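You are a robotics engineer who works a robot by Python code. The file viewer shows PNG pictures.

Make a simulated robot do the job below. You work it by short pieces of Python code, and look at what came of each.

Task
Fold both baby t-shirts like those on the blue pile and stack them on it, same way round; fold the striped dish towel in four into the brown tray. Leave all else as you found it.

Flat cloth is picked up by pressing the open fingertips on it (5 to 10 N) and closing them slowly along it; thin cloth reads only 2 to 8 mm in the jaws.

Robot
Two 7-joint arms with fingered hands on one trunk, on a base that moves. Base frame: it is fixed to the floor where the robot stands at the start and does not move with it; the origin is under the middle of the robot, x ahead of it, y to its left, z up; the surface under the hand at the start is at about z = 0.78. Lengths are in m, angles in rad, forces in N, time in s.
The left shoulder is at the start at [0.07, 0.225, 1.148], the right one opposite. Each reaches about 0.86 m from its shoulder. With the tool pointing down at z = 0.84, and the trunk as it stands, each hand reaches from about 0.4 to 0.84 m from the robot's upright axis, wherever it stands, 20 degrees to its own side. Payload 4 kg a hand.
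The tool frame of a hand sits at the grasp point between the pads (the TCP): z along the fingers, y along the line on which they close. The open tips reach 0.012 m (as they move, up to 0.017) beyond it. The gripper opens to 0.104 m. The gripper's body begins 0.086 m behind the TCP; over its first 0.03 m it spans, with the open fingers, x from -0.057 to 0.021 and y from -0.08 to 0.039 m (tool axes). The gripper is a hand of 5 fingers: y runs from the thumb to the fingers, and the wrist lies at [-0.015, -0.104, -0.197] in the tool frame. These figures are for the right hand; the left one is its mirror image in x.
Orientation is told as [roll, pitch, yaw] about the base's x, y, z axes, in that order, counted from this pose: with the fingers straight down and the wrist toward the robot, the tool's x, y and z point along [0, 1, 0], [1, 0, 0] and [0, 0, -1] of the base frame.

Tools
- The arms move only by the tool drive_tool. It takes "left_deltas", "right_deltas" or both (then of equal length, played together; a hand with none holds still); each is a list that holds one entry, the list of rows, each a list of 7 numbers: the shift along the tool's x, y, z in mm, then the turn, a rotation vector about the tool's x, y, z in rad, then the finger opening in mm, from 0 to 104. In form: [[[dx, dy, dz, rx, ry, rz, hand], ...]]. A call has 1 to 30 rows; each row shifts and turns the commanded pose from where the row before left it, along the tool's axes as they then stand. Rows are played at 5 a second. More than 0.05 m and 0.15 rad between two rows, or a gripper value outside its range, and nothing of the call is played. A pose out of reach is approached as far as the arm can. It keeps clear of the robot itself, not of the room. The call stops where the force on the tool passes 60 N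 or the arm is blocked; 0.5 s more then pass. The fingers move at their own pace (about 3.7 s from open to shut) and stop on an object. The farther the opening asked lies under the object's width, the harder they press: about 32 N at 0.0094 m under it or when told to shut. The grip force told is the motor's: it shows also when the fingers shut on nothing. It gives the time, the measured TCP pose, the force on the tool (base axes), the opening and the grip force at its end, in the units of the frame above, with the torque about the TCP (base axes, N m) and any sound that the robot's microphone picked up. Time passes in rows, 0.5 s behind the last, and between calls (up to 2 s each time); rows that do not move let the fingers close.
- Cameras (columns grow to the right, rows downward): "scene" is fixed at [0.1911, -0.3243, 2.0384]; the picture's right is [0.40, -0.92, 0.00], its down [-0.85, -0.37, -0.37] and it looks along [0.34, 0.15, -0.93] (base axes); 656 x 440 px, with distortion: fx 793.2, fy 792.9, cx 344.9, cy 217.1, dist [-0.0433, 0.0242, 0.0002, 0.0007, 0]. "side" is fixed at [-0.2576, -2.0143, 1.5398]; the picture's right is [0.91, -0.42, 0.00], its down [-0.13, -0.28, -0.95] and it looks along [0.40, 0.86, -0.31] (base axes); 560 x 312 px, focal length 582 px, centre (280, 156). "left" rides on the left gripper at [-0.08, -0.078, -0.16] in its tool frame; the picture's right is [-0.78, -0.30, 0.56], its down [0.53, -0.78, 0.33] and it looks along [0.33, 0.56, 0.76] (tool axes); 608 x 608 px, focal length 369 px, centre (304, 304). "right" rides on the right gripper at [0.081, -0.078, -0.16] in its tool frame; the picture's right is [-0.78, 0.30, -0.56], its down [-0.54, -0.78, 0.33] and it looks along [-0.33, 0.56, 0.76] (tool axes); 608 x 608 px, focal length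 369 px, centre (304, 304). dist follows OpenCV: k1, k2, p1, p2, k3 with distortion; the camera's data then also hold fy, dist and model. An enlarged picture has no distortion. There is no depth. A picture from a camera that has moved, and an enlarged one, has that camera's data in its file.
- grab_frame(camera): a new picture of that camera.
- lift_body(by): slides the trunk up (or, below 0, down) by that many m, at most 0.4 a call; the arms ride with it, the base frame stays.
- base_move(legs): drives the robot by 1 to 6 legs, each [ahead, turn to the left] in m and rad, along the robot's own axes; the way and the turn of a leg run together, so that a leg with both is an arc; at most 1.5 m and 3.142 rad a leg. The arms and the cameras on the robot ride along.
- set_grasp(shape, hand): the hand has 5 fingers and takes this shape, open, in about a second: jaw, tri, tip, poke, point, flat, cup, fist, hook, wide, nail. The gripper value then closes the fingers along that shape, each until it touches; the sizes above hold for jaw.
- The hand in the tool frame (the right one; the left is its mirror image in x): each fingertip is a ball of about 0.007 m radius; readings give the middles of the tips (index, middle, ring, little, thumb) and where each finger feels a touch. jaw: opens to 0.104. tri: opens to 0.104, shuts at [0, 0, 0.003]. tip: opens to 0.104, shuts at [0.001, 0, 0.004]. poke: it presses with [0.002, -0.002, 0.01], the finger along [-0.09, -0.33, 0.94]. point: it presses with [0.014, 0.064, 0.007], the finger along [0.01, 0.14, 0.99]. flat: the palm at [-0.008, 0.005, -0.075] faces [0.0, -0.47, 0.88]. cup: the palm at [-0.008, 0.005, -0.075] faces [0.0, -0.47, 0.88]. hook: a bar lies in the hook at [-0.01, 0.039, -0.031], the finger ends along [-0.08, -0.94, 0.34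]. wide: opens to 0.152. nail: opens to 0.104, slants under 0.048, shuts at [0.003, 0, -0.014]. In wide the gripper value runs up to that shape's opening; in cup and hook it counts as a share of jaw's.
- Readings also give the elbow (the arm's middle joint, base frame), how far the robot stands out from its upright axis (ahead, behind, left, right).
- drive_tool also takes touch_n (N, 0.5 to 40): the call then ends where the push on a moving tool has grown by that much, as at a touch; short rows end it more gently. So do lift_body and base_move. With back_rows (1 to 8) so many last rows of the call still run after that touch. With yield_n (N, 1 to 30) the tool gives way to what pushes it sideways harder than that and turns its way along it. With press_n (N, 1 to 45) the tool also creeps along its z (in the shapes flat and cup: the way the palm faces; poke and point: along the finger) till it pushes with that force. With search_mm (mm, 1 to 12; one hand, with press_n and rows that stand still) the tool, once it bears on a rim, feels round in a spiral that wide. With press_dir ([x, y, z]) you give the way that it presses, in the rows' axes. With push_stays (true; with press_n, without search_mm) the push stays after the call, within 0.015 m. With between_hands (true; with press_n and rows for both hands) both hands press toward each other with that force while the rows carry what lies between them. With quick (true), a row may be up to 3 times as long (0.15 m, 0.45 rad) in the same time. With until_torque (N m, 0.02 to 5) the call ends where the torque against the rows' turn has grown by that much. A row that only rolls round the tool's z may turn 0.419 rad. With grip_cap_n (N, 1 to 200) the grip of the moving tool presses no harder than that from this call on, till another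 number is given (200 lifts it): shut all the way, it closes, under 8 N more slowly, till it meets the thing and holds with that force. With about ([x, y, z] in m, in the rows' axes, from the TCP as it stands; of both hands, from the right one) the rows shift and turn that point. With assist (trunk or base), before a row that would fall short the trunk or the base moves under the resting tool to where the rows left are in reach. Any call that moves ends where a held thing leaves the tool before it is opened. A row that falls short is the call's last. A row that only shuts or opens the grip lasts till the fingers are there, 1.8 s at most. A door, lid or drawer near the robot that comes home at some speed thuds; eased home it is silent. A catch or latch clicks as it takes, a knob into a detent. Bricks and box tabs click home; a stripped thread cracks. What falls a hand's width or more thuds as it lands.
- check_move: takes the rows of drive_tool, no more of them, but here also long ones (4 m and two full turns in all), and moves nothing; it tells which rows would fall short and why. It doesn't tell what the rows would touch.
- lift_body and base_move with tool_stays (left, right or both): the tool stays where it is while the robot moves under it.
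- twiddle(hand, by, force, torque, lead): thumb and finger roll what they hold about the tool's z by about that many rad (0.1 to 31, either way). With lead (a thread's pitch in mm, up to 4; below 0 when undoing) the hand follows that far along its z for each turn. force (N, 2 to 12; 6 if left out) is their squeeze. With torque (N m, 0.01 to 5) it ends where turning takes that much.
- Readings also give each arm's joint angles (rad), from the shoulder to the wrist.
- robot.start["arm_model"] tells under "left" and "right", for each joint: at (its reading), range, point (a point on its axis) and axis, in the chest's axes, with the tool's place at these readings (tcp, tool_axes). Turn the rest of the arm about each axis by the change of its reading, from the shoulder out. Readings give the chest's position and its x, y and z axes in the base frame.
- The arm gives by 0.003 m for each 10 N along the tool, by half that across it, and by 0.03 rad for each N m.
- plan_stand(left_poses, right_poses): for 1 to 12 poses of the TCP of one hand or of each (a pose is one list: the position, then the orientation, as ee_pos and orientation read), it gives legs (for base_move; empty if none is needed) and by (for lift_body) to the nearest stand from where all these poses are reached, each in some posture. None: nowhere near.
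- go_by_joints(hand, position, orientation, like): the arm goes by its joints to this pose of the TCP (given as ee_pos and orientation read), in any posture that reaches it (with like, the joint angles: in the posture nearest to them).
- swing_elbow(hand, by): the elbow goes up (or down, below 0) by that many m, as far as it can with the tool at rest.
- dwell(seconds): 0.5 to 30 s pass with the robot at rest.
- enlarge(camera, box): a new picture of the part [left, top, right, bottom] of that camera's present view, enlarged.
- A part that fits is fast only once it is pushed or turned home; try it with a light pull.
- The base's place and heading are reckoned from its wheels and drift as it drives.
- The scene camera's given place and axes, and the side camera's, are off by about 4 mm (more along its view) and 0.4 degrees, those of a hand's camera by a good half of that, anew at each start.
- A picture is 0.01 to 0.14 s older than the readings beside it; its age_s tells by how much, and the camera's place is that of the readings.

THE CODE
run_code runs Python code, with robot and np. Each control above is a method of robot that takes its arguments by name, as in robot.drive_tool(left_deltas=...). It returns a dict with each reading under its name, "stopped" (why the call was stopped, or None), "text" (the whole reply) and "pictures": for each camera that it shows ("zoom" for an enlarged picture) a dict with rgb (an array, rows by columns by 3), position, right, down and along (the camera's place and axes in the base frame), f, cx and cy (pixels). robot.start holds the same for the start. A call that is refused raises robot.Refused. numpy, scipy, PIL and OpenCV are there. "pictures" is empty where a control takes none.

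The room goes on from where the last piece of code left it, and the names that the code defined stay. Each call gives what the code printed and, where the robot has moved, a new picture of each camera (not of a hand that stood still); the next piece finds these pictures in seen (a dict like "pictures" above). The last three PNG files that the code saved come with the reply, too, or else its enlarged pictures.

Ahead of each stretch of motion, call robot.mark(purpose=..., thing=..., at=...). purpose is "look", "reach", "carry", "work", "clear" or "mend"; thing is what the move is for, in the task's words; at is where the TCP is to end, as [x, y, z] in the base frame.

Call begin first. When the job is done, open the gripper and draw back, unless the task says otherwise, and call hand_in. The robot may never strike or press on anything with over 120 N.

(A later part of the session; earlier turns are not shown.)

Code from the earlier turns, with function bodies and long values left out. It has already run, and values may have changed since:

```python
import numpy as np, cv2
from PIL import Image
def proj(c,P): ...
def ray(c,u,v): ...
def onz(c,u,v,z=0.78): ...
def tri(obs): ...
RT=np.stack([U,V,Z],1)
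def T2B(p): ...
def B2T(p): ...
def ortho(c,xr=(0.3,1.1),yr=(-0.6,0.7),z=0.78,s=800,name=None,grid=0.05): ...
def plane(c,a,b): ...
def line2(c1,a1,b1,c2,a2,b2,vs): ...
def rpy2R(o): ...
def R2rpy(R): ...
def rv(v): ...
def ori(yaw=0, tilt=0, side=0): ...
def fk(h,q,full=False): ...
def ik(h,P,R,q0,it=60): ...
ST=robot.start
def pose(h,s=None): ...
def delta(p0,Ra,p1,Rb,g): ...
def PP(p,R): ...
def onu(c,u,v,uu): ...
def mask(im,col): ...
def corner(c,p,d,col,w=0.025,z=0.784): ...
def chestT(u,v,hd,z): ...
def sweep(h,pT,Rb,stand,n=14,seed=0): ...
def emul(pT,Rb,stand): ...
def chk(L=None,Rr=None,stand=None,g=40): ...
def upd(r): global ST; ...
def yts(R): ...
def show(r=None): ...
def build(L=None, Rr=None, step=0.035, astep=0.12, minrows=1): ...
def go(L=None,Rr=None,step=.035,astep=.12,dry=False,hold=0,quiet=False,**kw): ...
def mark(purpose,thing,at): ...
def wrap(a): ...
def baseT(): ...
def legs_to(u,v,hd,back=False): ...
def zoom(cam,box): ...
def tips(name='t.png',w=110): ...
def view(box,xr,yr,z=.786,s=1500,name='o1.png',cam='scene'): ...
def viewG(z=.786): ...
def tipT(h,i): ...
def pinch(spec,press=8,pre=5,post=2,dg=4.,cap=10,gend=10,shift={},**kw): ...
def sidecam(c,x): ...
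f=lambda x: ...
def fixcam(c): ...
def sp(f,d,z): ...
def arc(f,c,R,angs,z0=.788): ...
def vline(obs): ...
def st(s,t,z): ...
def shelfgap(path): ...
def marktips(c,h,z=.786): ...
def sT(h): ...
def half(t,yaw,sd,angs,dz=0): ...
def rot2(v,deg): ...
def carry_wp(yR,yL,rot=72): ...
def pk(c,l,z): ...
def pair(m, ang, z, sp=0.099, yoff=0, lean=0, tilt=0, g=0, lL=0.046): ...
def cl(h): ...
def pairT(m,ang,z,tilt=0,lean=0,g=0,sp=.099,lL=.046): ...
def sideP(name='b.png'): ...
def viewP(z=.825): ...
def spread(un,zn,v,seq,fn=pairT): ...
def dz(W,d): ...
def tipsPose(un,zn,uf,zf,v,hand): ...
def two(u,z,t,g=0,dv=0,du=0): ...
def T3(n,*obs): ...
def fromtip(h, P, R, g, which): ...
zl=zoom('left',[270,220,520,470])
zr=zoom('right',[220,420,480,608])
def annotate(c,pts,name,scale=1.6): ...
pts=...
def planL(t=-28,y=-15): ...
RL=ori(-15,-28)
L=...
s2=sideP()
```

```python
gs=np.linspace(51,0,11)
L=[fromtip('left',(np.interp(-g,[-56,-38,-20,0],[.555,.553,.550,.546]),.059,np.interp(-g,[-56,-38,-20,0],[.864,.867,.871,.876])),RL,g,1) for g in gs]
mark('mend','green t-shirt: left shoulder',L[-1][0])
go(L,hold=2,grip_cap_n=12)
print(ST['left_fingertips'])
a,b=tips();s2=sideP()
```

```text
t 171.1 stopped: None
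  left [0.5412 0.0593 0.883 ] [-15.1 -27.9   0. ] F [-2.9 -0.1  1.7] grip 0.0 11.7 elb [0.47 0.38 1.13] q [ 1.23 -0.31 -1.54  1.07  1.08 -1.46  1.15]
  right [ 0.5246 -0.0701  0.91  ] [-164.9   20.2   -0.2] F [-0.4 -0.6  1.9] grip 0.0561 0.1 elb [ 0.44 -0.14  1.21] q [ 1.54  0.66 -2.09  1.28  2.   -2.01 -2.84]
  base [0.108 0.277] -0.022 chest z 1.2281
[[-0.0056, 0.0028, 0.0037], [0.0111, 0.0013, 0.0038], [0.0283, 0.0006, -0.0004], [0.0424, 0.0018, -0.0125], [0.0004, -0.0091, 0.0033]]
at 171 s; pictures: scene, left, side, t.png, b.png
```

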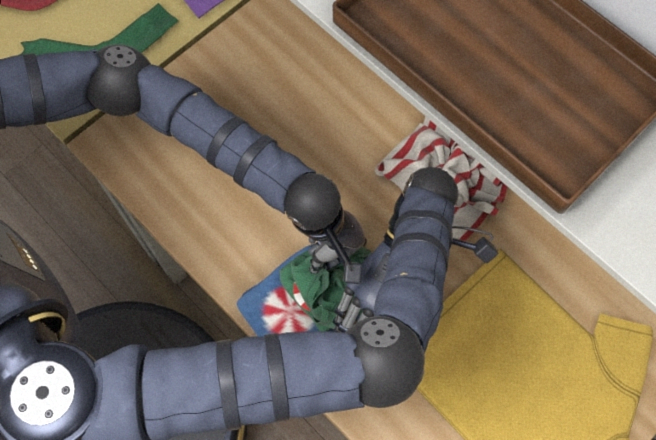

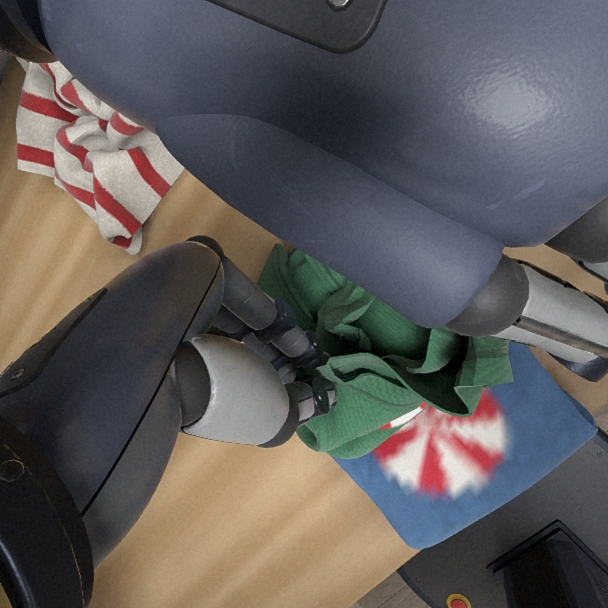

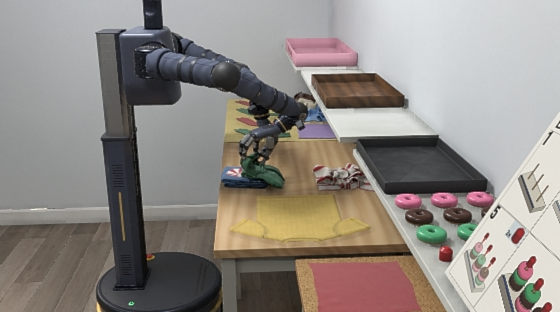

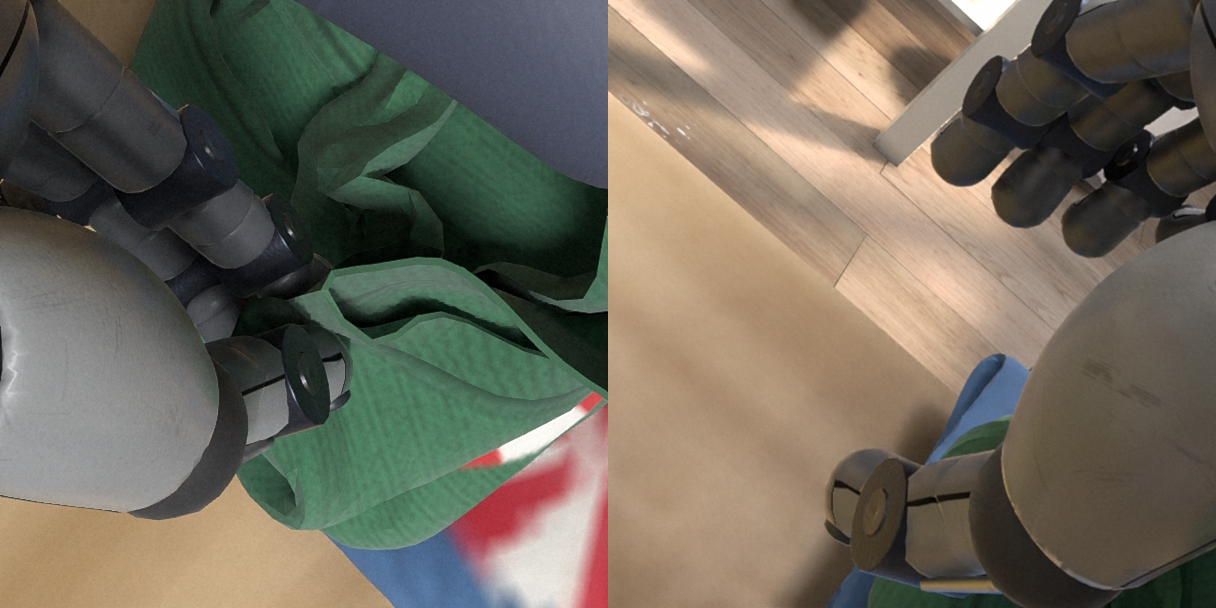

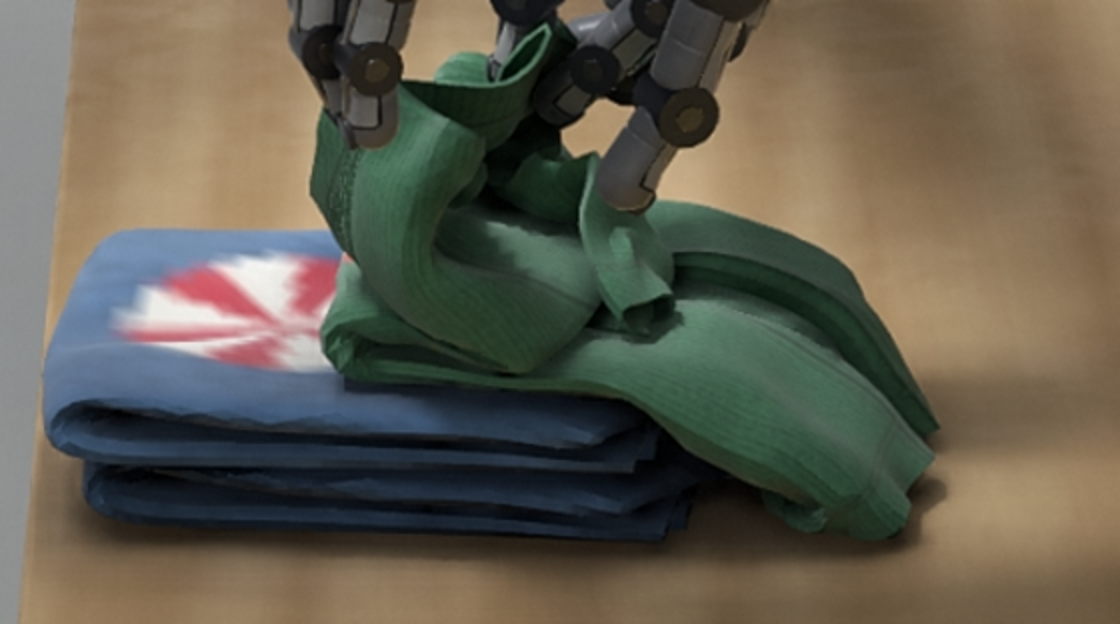

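```python
L=[([.538,.075,.90],ori(-10,-24),0),([.532,.092,.915],ori(-3,-18),0)]
go(L,dry=True,step=.012)
mark('mend','green t-shirt: left shoulder',L[-1][0])
go(L,step=.012)
zl=zoom('left',[270,220,560,510]);Image.fromarray(zl['rgb']).save('a.png');s2=sideP();c=viewP(.88)
```

```text
4 rows; shelf gap {'left': 0.154}
every row is in reach
t 172.7 stopped: None
  left [0.5325 0.0918 0.9146] [ -2.8 -18.2  -0.1] F [-2.3 -0.7  0.8] grip 0.0 11.7 elb [0.49 0.42 1.14] q [ 1.28 -0.17 -1.57  1.44  0.96 -1.58  1.57]
  right [ 0.5248 -0.0704  0.9099] [-164.9   20.2   -0.2] F [ 1.3 -0.   0.5] grip 0.0561 0.0 elb [ 0.44 -0.14  1.21] q [ 1.54  0.66 -2.09  1.29  2.   -2.01 -2.84]
  base [0.108 0.277] -0.022 chest z 1.2276
at 175 s; pictures: scene, left, side, a.png, b.png, o1.png
```

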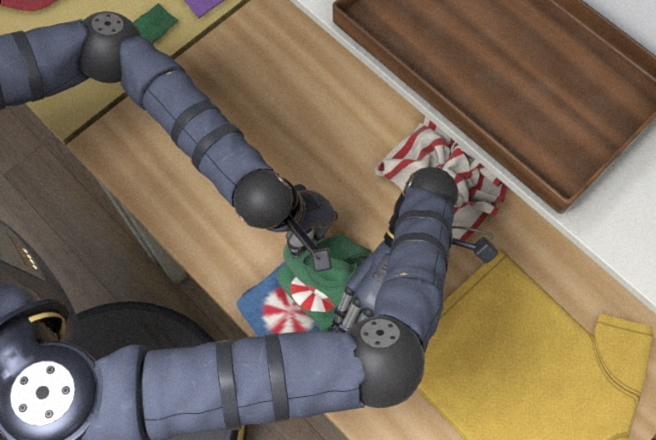

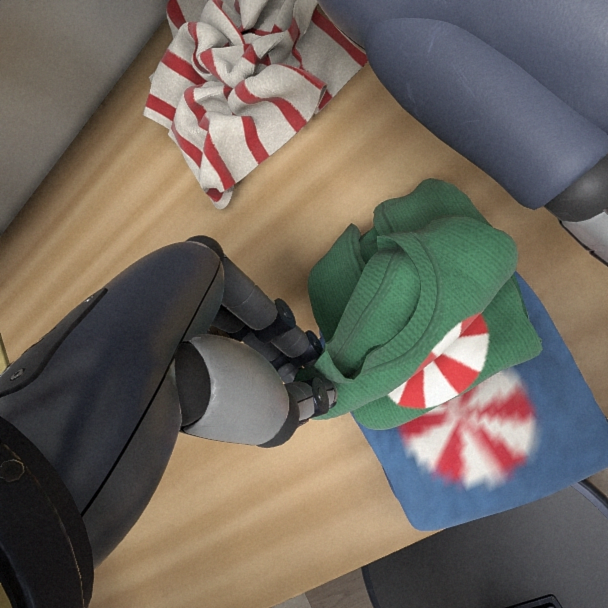

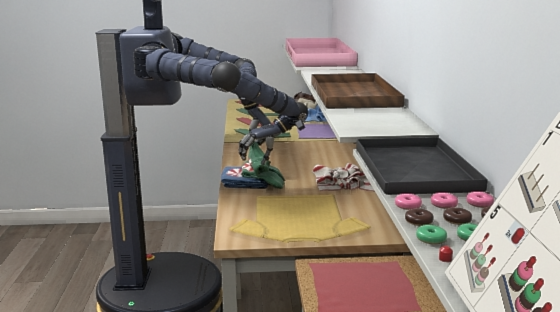

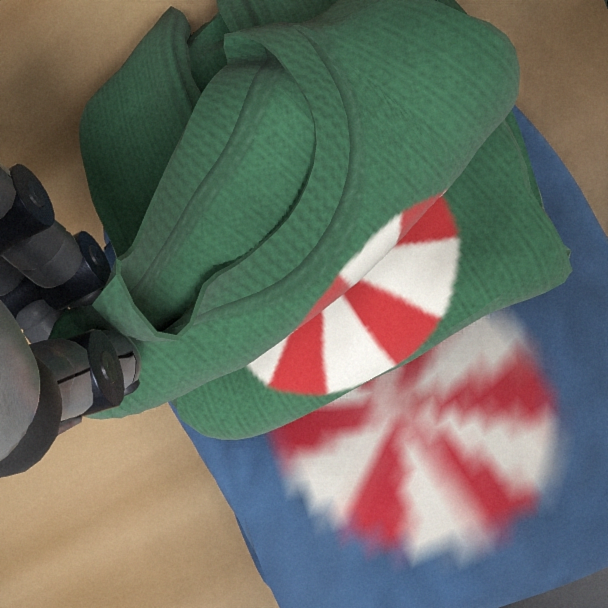

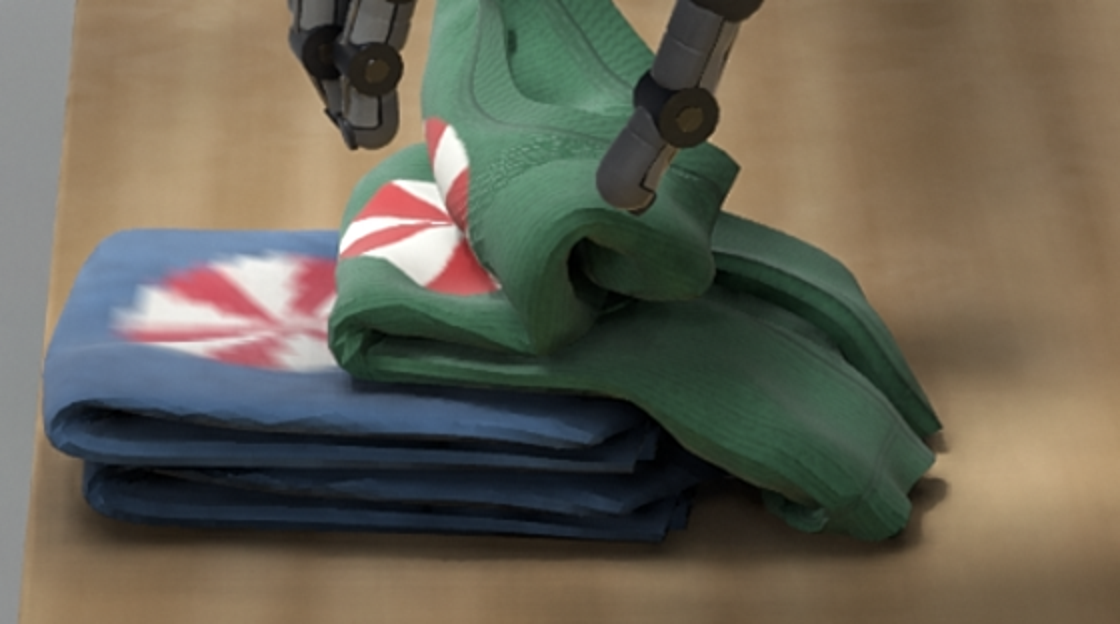

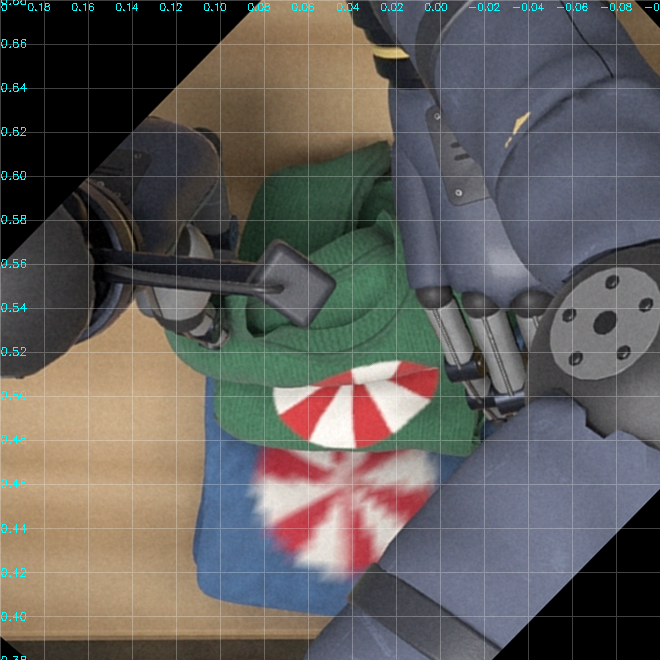

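```python
zl=zoom('left',[330,160,560,390]);zr=zoom('right',[220,420,480,608]);s2=zoom('side',[238,146,294,192])
zs=zoom('scene',[290,220,380,310])
for n,c_ in(('a.png',zl),('c.png',zr),('b.png',s2)):
    im=Image.fromarray(c_['rgb']);print(im.size);im.resize((int(im.width*1.5),int(im.height*1.5)),Image.BICUBIC).save(n)
```

```text
(608, 608)
(608, 608)
(560, 312)
at 175 s; pictures: a.png, c.png, b.png
```

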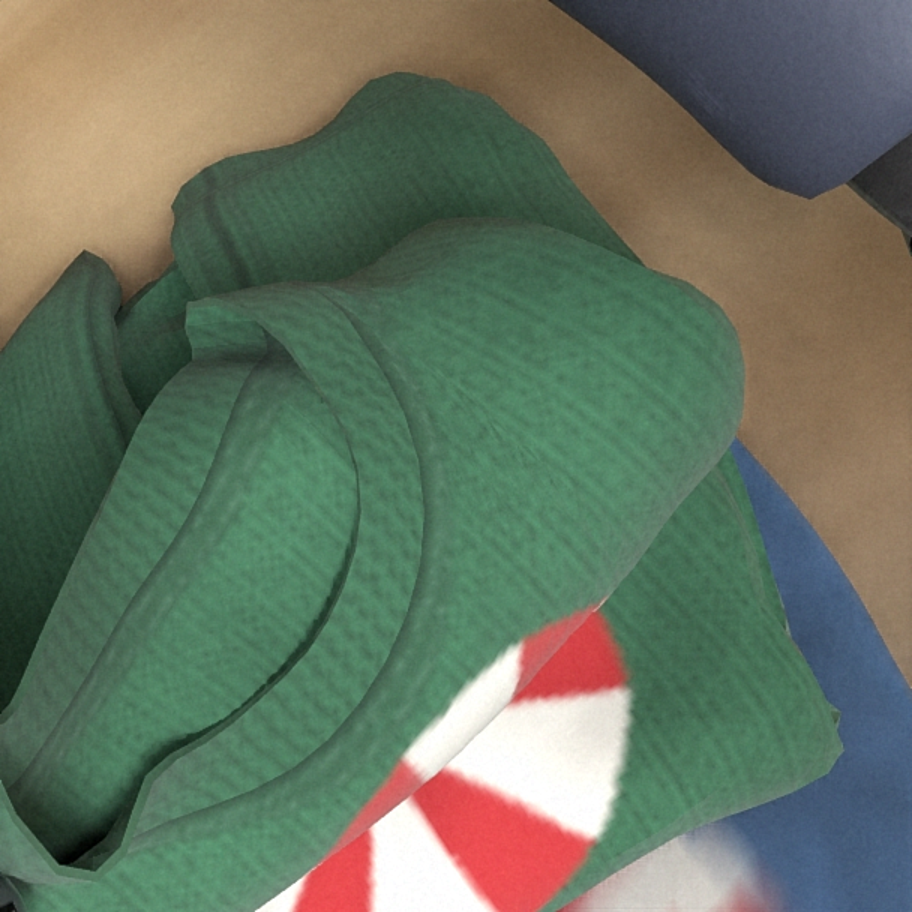

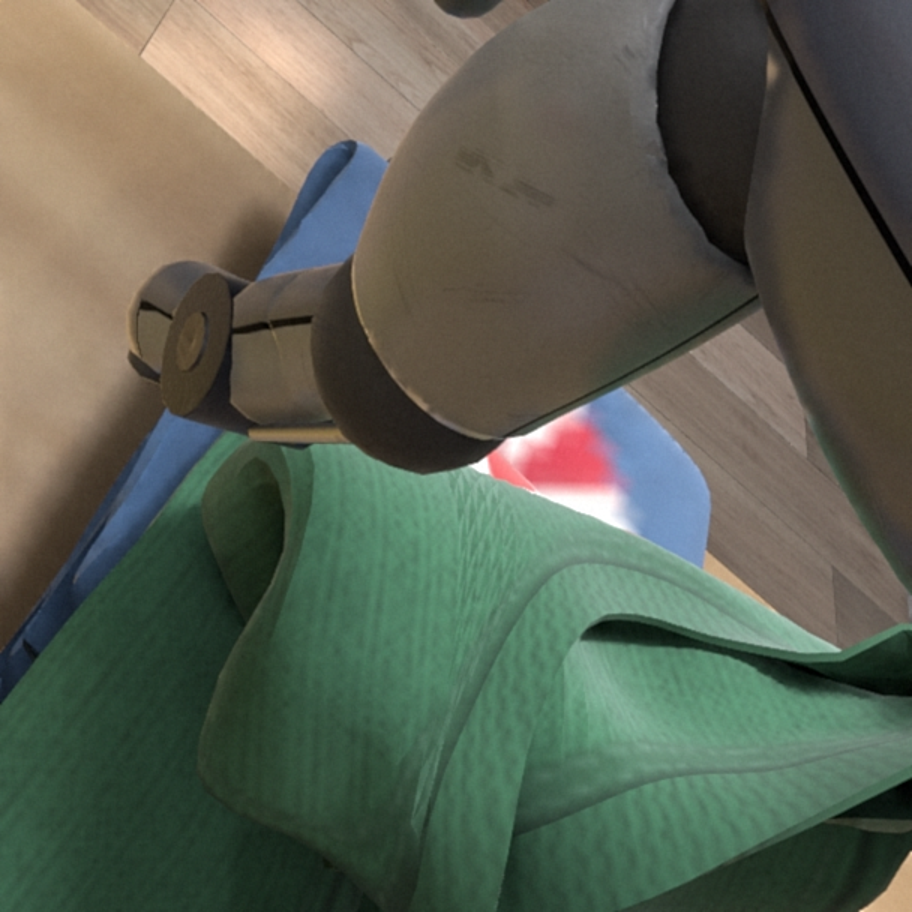

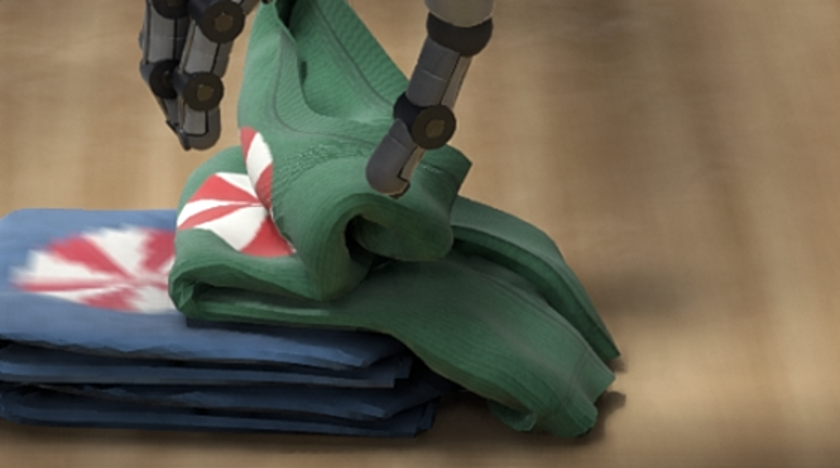

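```python
k=1.5
Rn=T3('Rn',(zl,188/k,303/k),(s2,470/k,163/k))
Rc=T3('Rc',(zr,203/k,780/k),(s2,447/k,255/k))
Rc2=T3('Rc2',(zl,455/k,220/k),(zr,203/k,780/k))
Rb=T3('Rb',(zr,290/k,470/k),(s2,352/k,200/k))
Rb2=T3('Rb2',(zl,735/k,340/k),(s2,362/k,195/k))
Re=T3('Re',(zr,250/k,620/k),(s2,400/k,212/k))
Rm=T3('Rm',(zl,340/k,285/k),(zr,410/k,905/k))
pts=dict(Rn=Rn,Rc=Rc,Rc2=Rc2,Rb=Rb,Rb2=Rb2,Re=Re,Rm=Rm)
annotate(zl,pts,'a.png',1.5);annotate(zr,pts,'c.png',1.5);annotate(s2,pts,'b.png',2)
```

```text
Rn [0.5887 0.0278 0.8651] [[-2.2, -2.5], [-1.4, 0.8]]
Rc [ 0.5778 -0.0099  0.8458] [[-7.2, 8.0], [-3.3, -2.0]]
Rc2 [ 0.5773 -0.0112  0.8495] [[-1.4, -0.1], [-0.6, -1.5]]
Rb [ 0.546  -0.0265  0.8721] [[-2.9, 2.4], [-1.1, -0.9]]
Rb2 [ 0.5423 -0.026   0.8719] [[-26.7, -30.4], [-15.0, 2.6]]
Re [ 0.5632 -0.02    0.8643] [[0.3, -0.3], [0.1, 0.3]]
Rm [0.5786 0.0118 0.8661] [[-23.4, -2.6], [-12.4, -28.9]]
at 175 s; pictures: a.png, c.png, b.png
```

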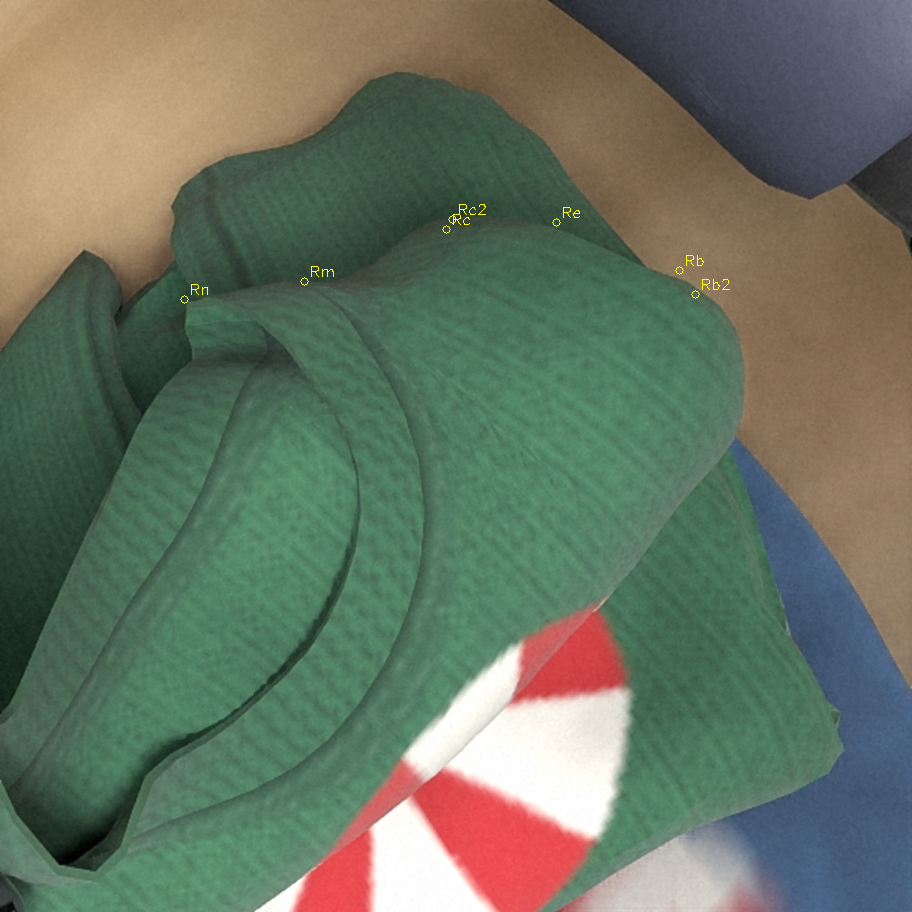

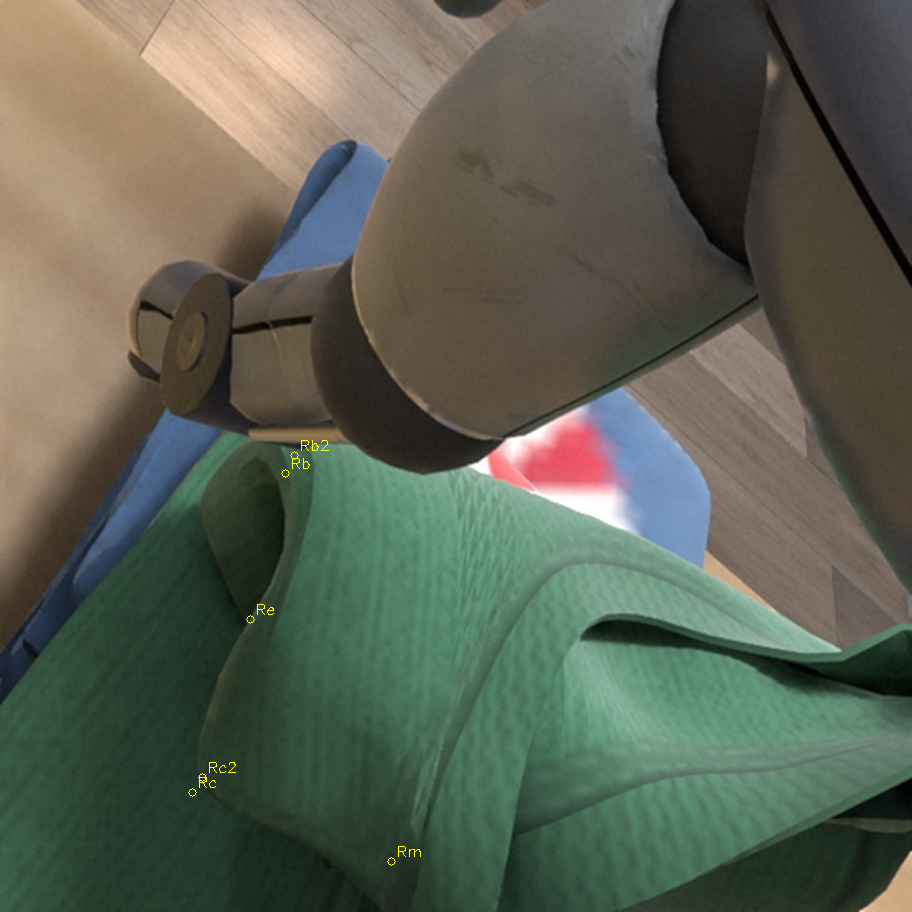

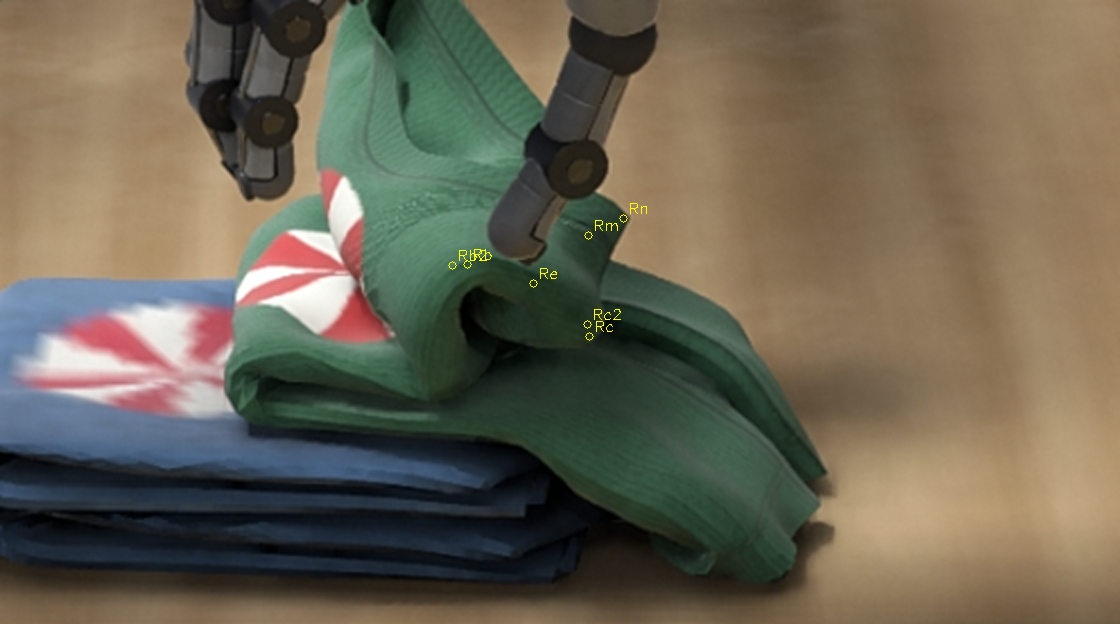

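```python
def planR(y=125,t=42,g=52):
    R=ori(y,t)
    return [fromtip('right',(.575,-.064,.880),ori((195+y)/2,(20+t)/2),g,-1),fromtip('right',(.574,-.046,.852),R,g,-1),fromtip('right',(.567,-.028,.845),R,g,-1),fromtip('right',(.563,-.010,.846),R,g,-1)]
for y,t in((125,42),(135,42),(115,45),(145,40)):
    print(y,t);W=planR(y,t);go(None,W,dry=True);print(np.round([w[0] for w in W],3))
```

```text
125 42
14 rows; shelf gap {'right': 0.014}
right hand would fall short: row 6, 7, 8, 10 (row 6: joint 3, 6 at its end (1 is at the shoulder); short by 0.005 m and 0.087 rad; another posture of the arm reaches the last pose; with assist the robot looks for a place from which the rows are in reach)
[[ 0.55  -0.055  0.9  ]
 [ 0.561 -0.028  0.877]
 [ 0.554 -0.01   0.87 ]
 [ 0.55   0.008  0.871]]
135 42
12 rows; shelf gap {'right': 0.015}
right hand would fall short: row 5, 6, 7, 8, 9, 10 (row 5: joint 3, 6 at its end (1 is at the shoulder); short by 0.007 m and 0.122 rad; the last pose is in reach with the trunk moved by -0.1 m; with assist the robot looks for a place from which the rows are in reach)
[[ 0.549 -0.057  0.9  ]
 [ 0.558 -0.03   0.877]
 [ 0.551 -0.012  0.87 ]
 [ 0.547  0.006  0.871]]
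115 45
16 rows; shelf gap {'right': 0.014}
right hand would fall short: row 6, 7, 8, 10, 12 (row 6: joint 3, 6 at its end (1 is at the shoulder); short by 0.005 m and 0.105 rad; another posture of the arm reaches the last pose; with assist the robot looks for a place from which the rows are in reach)
[[ 0.551 -0.053  0.901]
 [ 0.565 -0.027  0.878]
 [ 0.558 -0.009  0.871]
 [ 0.554  0.009  0.872]]
145 40
10 rows; shelf gap {'right': 0.015}
right hand would fall short: row 4, 5, 6, 7, 8 (row 4: joint 3, 6 at its end (1 is at the shoulder); short by 0.005 m and 0.07 rad; no clear posture reaches the last pose from here; it does with the base 0.1 m ahead and 0.0 to the left; it does with the tool turned by [-0.227, -0.14, 0.0] rad about the base axes; with assist the robot looks for a place from which the rows are in reach)
[[ 0.549 -0.059  0.9  ]
 [ 0.555 -0.033  0.876]
 [ 0.548 -0.015  0.869]
 [ 0.544  0.003  0.87 ]]
at 175 s; pictures: scene, side
```

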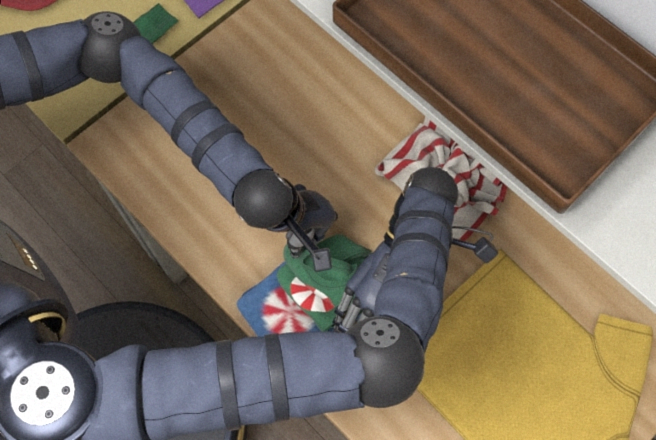

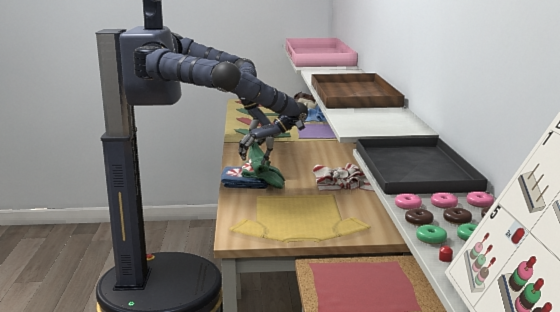

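```python
def planR(y=110,t=42,g=52):
    R=ori(y,t)
    return [([.535,-.068,.908],ori(140,20),g),fromtip('right',(.570,-.058,.866),ori(y+4,t-8),g,-1),fromtip('right',(.569,-.042,.849),R,g,-1),fromtip('right',(.566,-.027,.845),R,g,-1),fromtip('right',(.564,-.010,.846),R,g,-1)]
for y,t in((110,40),(100,42),(90,45),(115,35),(105,36)):
    print(y,t);W=planR(y,t);go(None,W,dry=True,astep=.14)
```

```text
110 40
15 rows; shelf gap {'right': 0.018}
every row is in reach
100 42
16 rows; shelf gap {'right': 0.018}
every row is in reach
90 45
18 rows; shelf gap {'right': 0.018}
every row is in reach
115 35
14 rows; shelf gap {'right': 0.018}
every row is in reach
105 36
15 rows; shelf gap {'right': 0.018}
every row is in reach
at 175 s; pictures: scene, side
```

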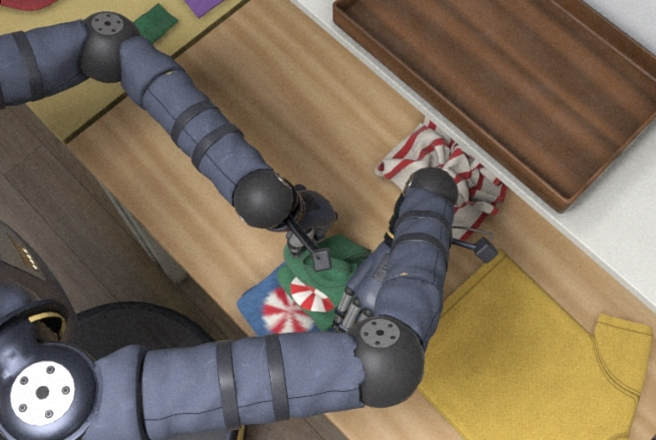

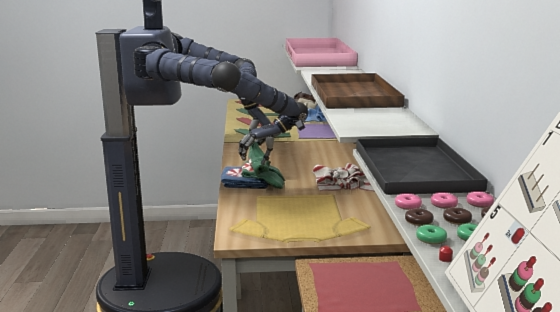

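```python
W=planR(110,40);RR=ori(110,40)
mark('mend','green t-shirt: right shoulder',W[-1][0])
go(None,W,astep=.14)
print(tipT('right',0),tipT('right',1),tipT('right',4))
zl=zoom('left',[330,160,560,390]);zr=zoom('right',[178,260,398,480]);Image.fromarray(np.hstack([zl['rgb'],zr['rgb']])).save('t.png');s2=sideP()
```

```text
t 178.9 stopped: None
  left [0.5324 0.0919 0.9145] [ -2.9 -18.3  -0.1] F [-2.6 -0.4  1.4] grip 0.0 11.9 elb [0.49 0.42 1.14] q [ 1.28 -0.17 -1.57  1.44  0.96 -1.58  1.57]
  right [0.5563 0.0116 0.8703] [110.1  40.    0. ] F [ 0.2 -1.3  2.4] grip 0.0515 0.1 elb [ 0.37 -0.19  1.1 ] q [ 0.97  0.84 -1.42  0.96  2.66 -1.68 -2.08]
  base [0.108 0.277] -0.022 chest z 1.2272
[0.54035465 0.03535625 0.8891609 ] [0.55736177 0.04184194 0.88885445] [ 0.56430431 -0.01126716  0.84644437]
at 179 s; pictures: scene, right, side, t.png, b.png
```

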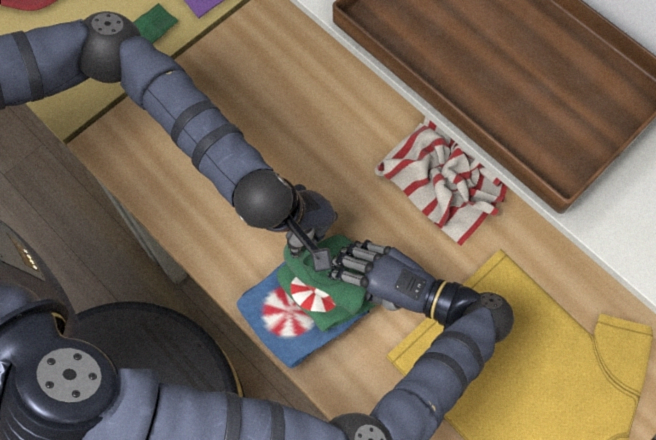

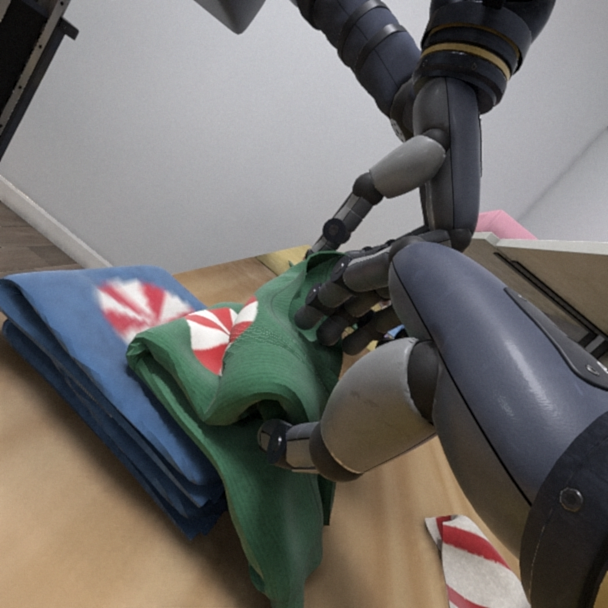

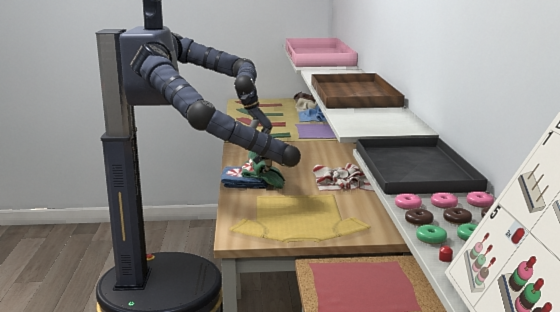

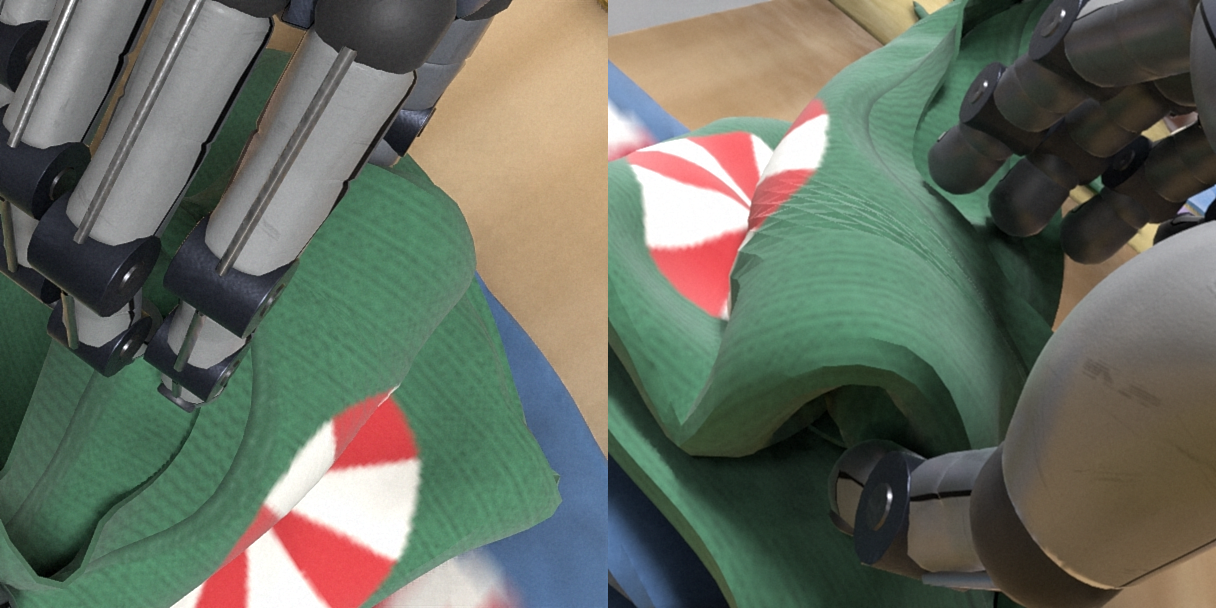

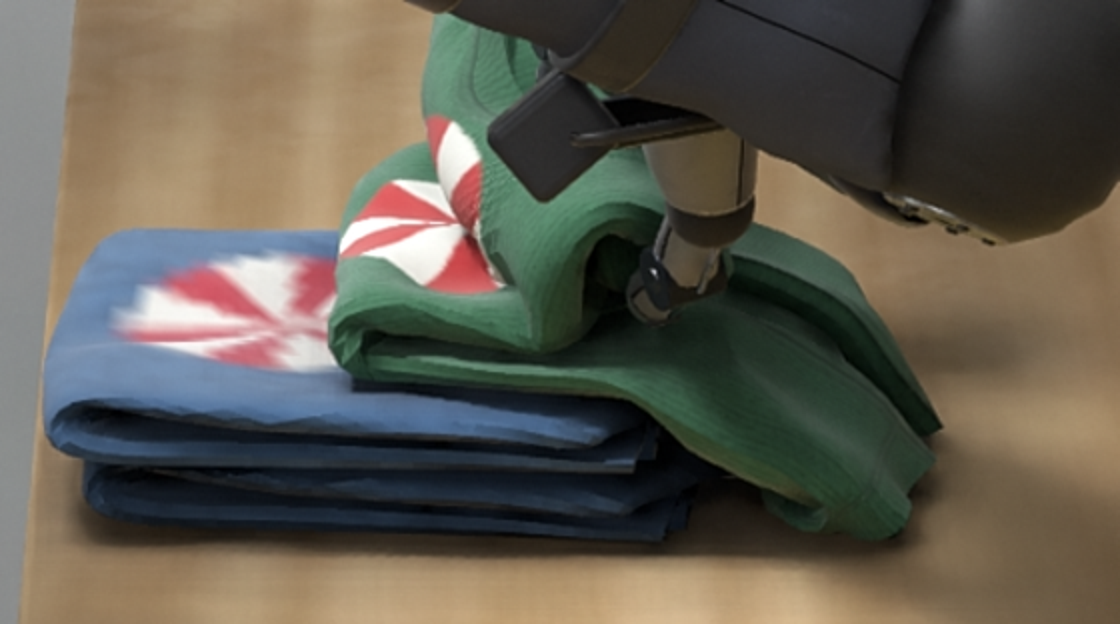

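```python
gs=np.linspace(47,0,10);K=[-52,-42,-22,0]
W=[fromtip('right',(np.interp(-g,K,[.564,.564,.565,.565]),np.interp(-g,K,[-.011,-.003,.003,.003]),np.interp(-g,K,[.846,.850,.860,.870])),RR,g,-1) for g in gs]
mark('mend','green t-shirt: right shoulder',W[-1][0])
go(None,W,hold=2,grip_cap_n=12)
print(ST['right_fingertips'])
zl=zoom('left',[330,160,560,390]);zr=zoom('right',[178,260,398,480]);Image.fromarray(np.hstack([zl['rgb'],zr['rgb']])).save('t.png');s2=sideP()
```

```text
t 182.4 stopped: None
  left [0.5325 0.0918 0.9145] [ -2.8 -18.2  -0.1] F [-2.2 -1.2  1. ] grip 0.0 11.8 elb [0.49 0.42 1.14] q [ 1.28 -0.17 -1.57  1.44  0.96 -1.58  1.57]
  right [0.5645 0.0058 0.877 ] [110.1  40.    0. ] F [-1.4 -1.2  2. ] grip 0.0086 11.7 elb [ 0.37 -0.18  1.09] q [ 0.93  0.82 -1.28  0.92  2.58 -1.74 -2.04]
  base [0.108 0.277] -0.022 chest z 1.2273
[[0.0065, 0.0114, 0.0042], [-0.0109, 0.0115, 0.0039], [-0.0287, 0.0071, 0.0], [-0.0434, 0.0074, -0.0127], [0.0013, -0.0048, 0.0008]]
at 183 s; pictures: scene, right, side, t.png, b.png
```

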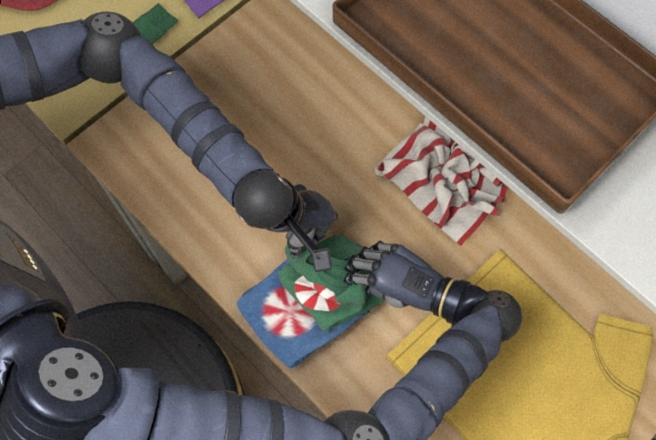

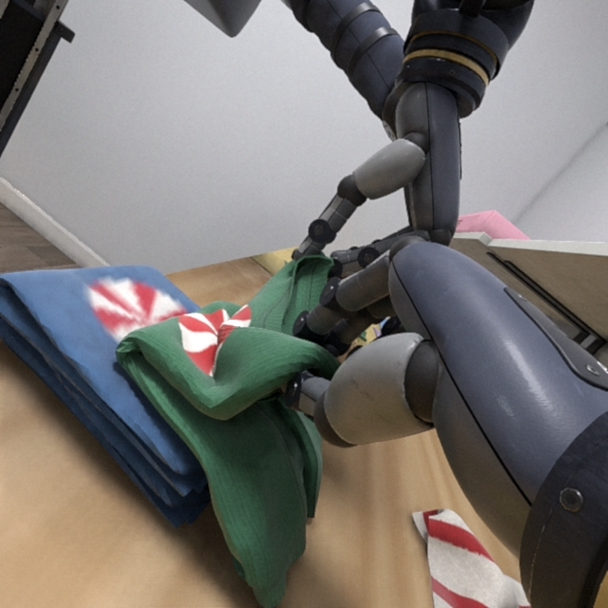

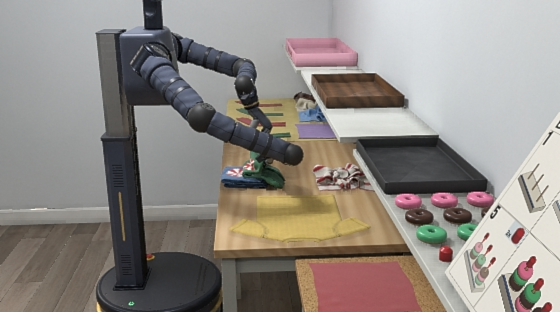

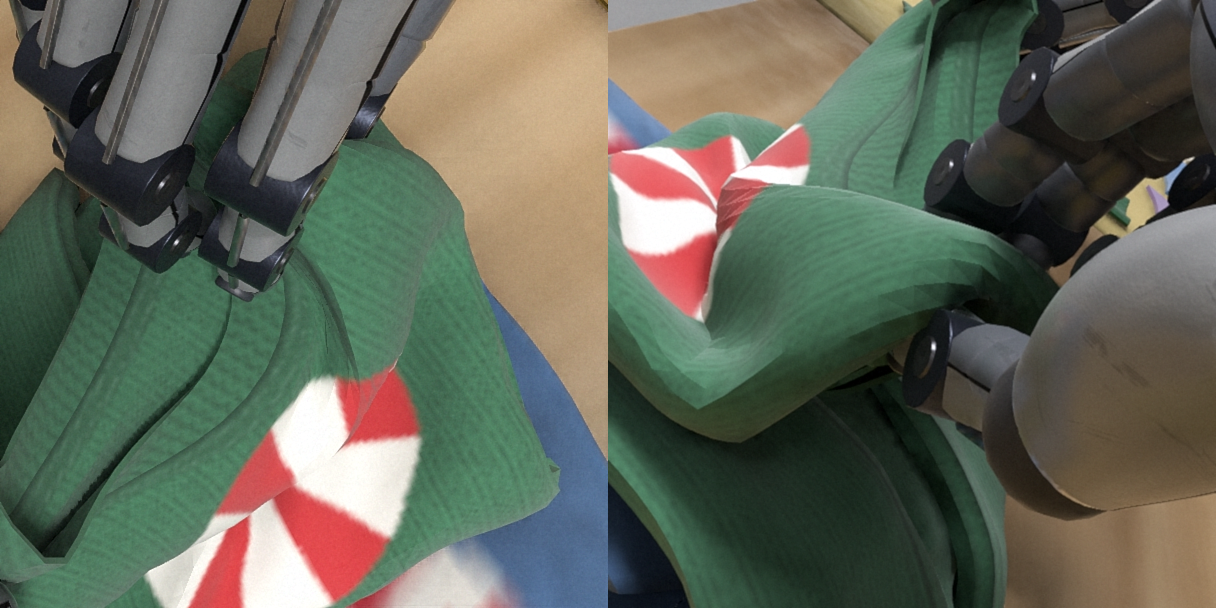

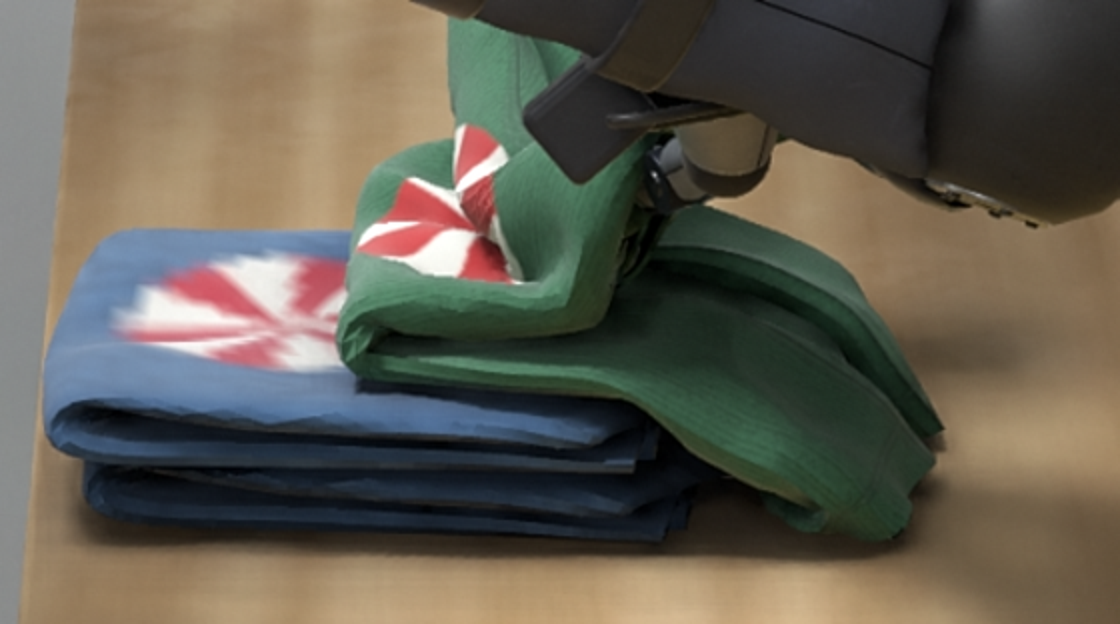

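```python
def rotv(R,deg): return RT@rv(np.array([0,1.,0])*np.radians(deg))@RT.T@R
def sh(u,z,tl,th,vc=.052,sp=.095,dzr=-.004,g=0):
    return ([u,vc+sp/2,z],ori(0,tl),g),([u,vc-sp/2,z+dzr],rotv(RR,th),g)
Wp=[sh(.53,.94,-14,-8),sh(.495,.99,-6,-20),sh(.46,1.04,0,-28),sh(.45,1.08,0,-30)]
go([w[0] for w in Wp],[w[1] for w in Wp],dry=True,step=.02)
Wp2=Wp+[sh(.5,1.13,0,-30),sh(.56,1.16,0,-30)]
go([w[0] for w in Wp2],[w[1] for w in Wp2],dry=True,step=.03)
```

```text
15 rows; shelf gap {'left': 0.166, 'right': 0.109}
every row is in reach
17 rows; shelf gap {'left': 0.15, 'right': 0.11}
every row is in reach
at 183 s; pictures: scene, side
```

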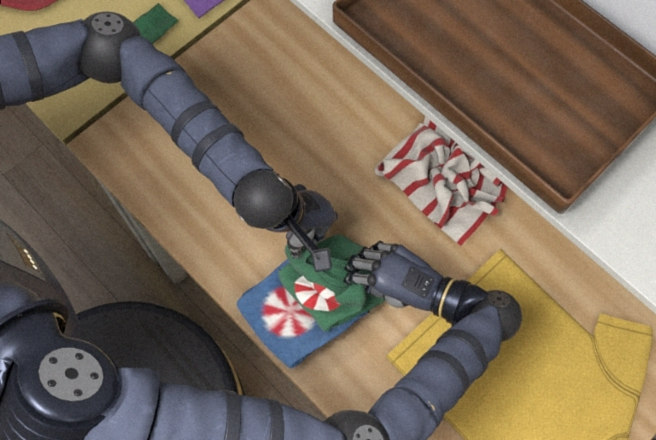

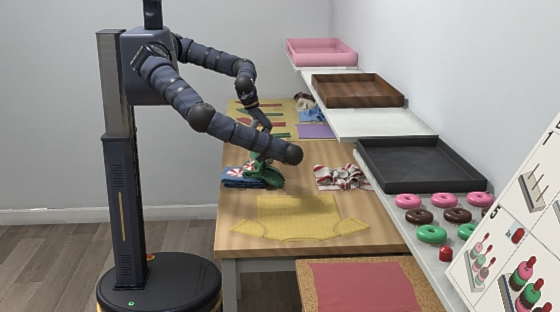

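```python
Wp=[sh(.535,.94,-14,-8),sh(.505,.99,-6,-20),sh(.49,1.03,0,-28)]
mark('mend','green t-shirt: lift by the shoulders',Wp[-1][0][0])
go([w[0] for w in Wp],[w[1] for w in Wp],step=.02)
def sideT(name='b.png',box=[190,95,350,205]):
    s2=zoom('side',box);Image.fromarray(s2['rgb']).resize((1120,624),Image.BICUBIC).save(name);return s2
s2=sideT()
```

```text
t 185.6 stopped: None
  left [0.4897 0.0995 1.0306] [-0.3 -0.3  0.1] F [-1.2 -0.   0. ] grip 0.0 11.8 elb [0.5  0.4  1.24] q [ 1.61 -0.22 -1.59  1.78  1.01 -1.81  1.95]
  right [0.4886 0.0049 1.0257] [126.3  26.6 -29.7] F [ 0.9 -1.5  0.1] grip 0.0076 11.5 elb [ 0.23 -0.27  1.19] q [ 0.91  1.41 -1.1   1.8   2.66 -1.37 -2.16]
  base [0.108 0.277] -0.022 chest z 1.2262
at 186 s; pictures: scene, right, left, side, b.png
```

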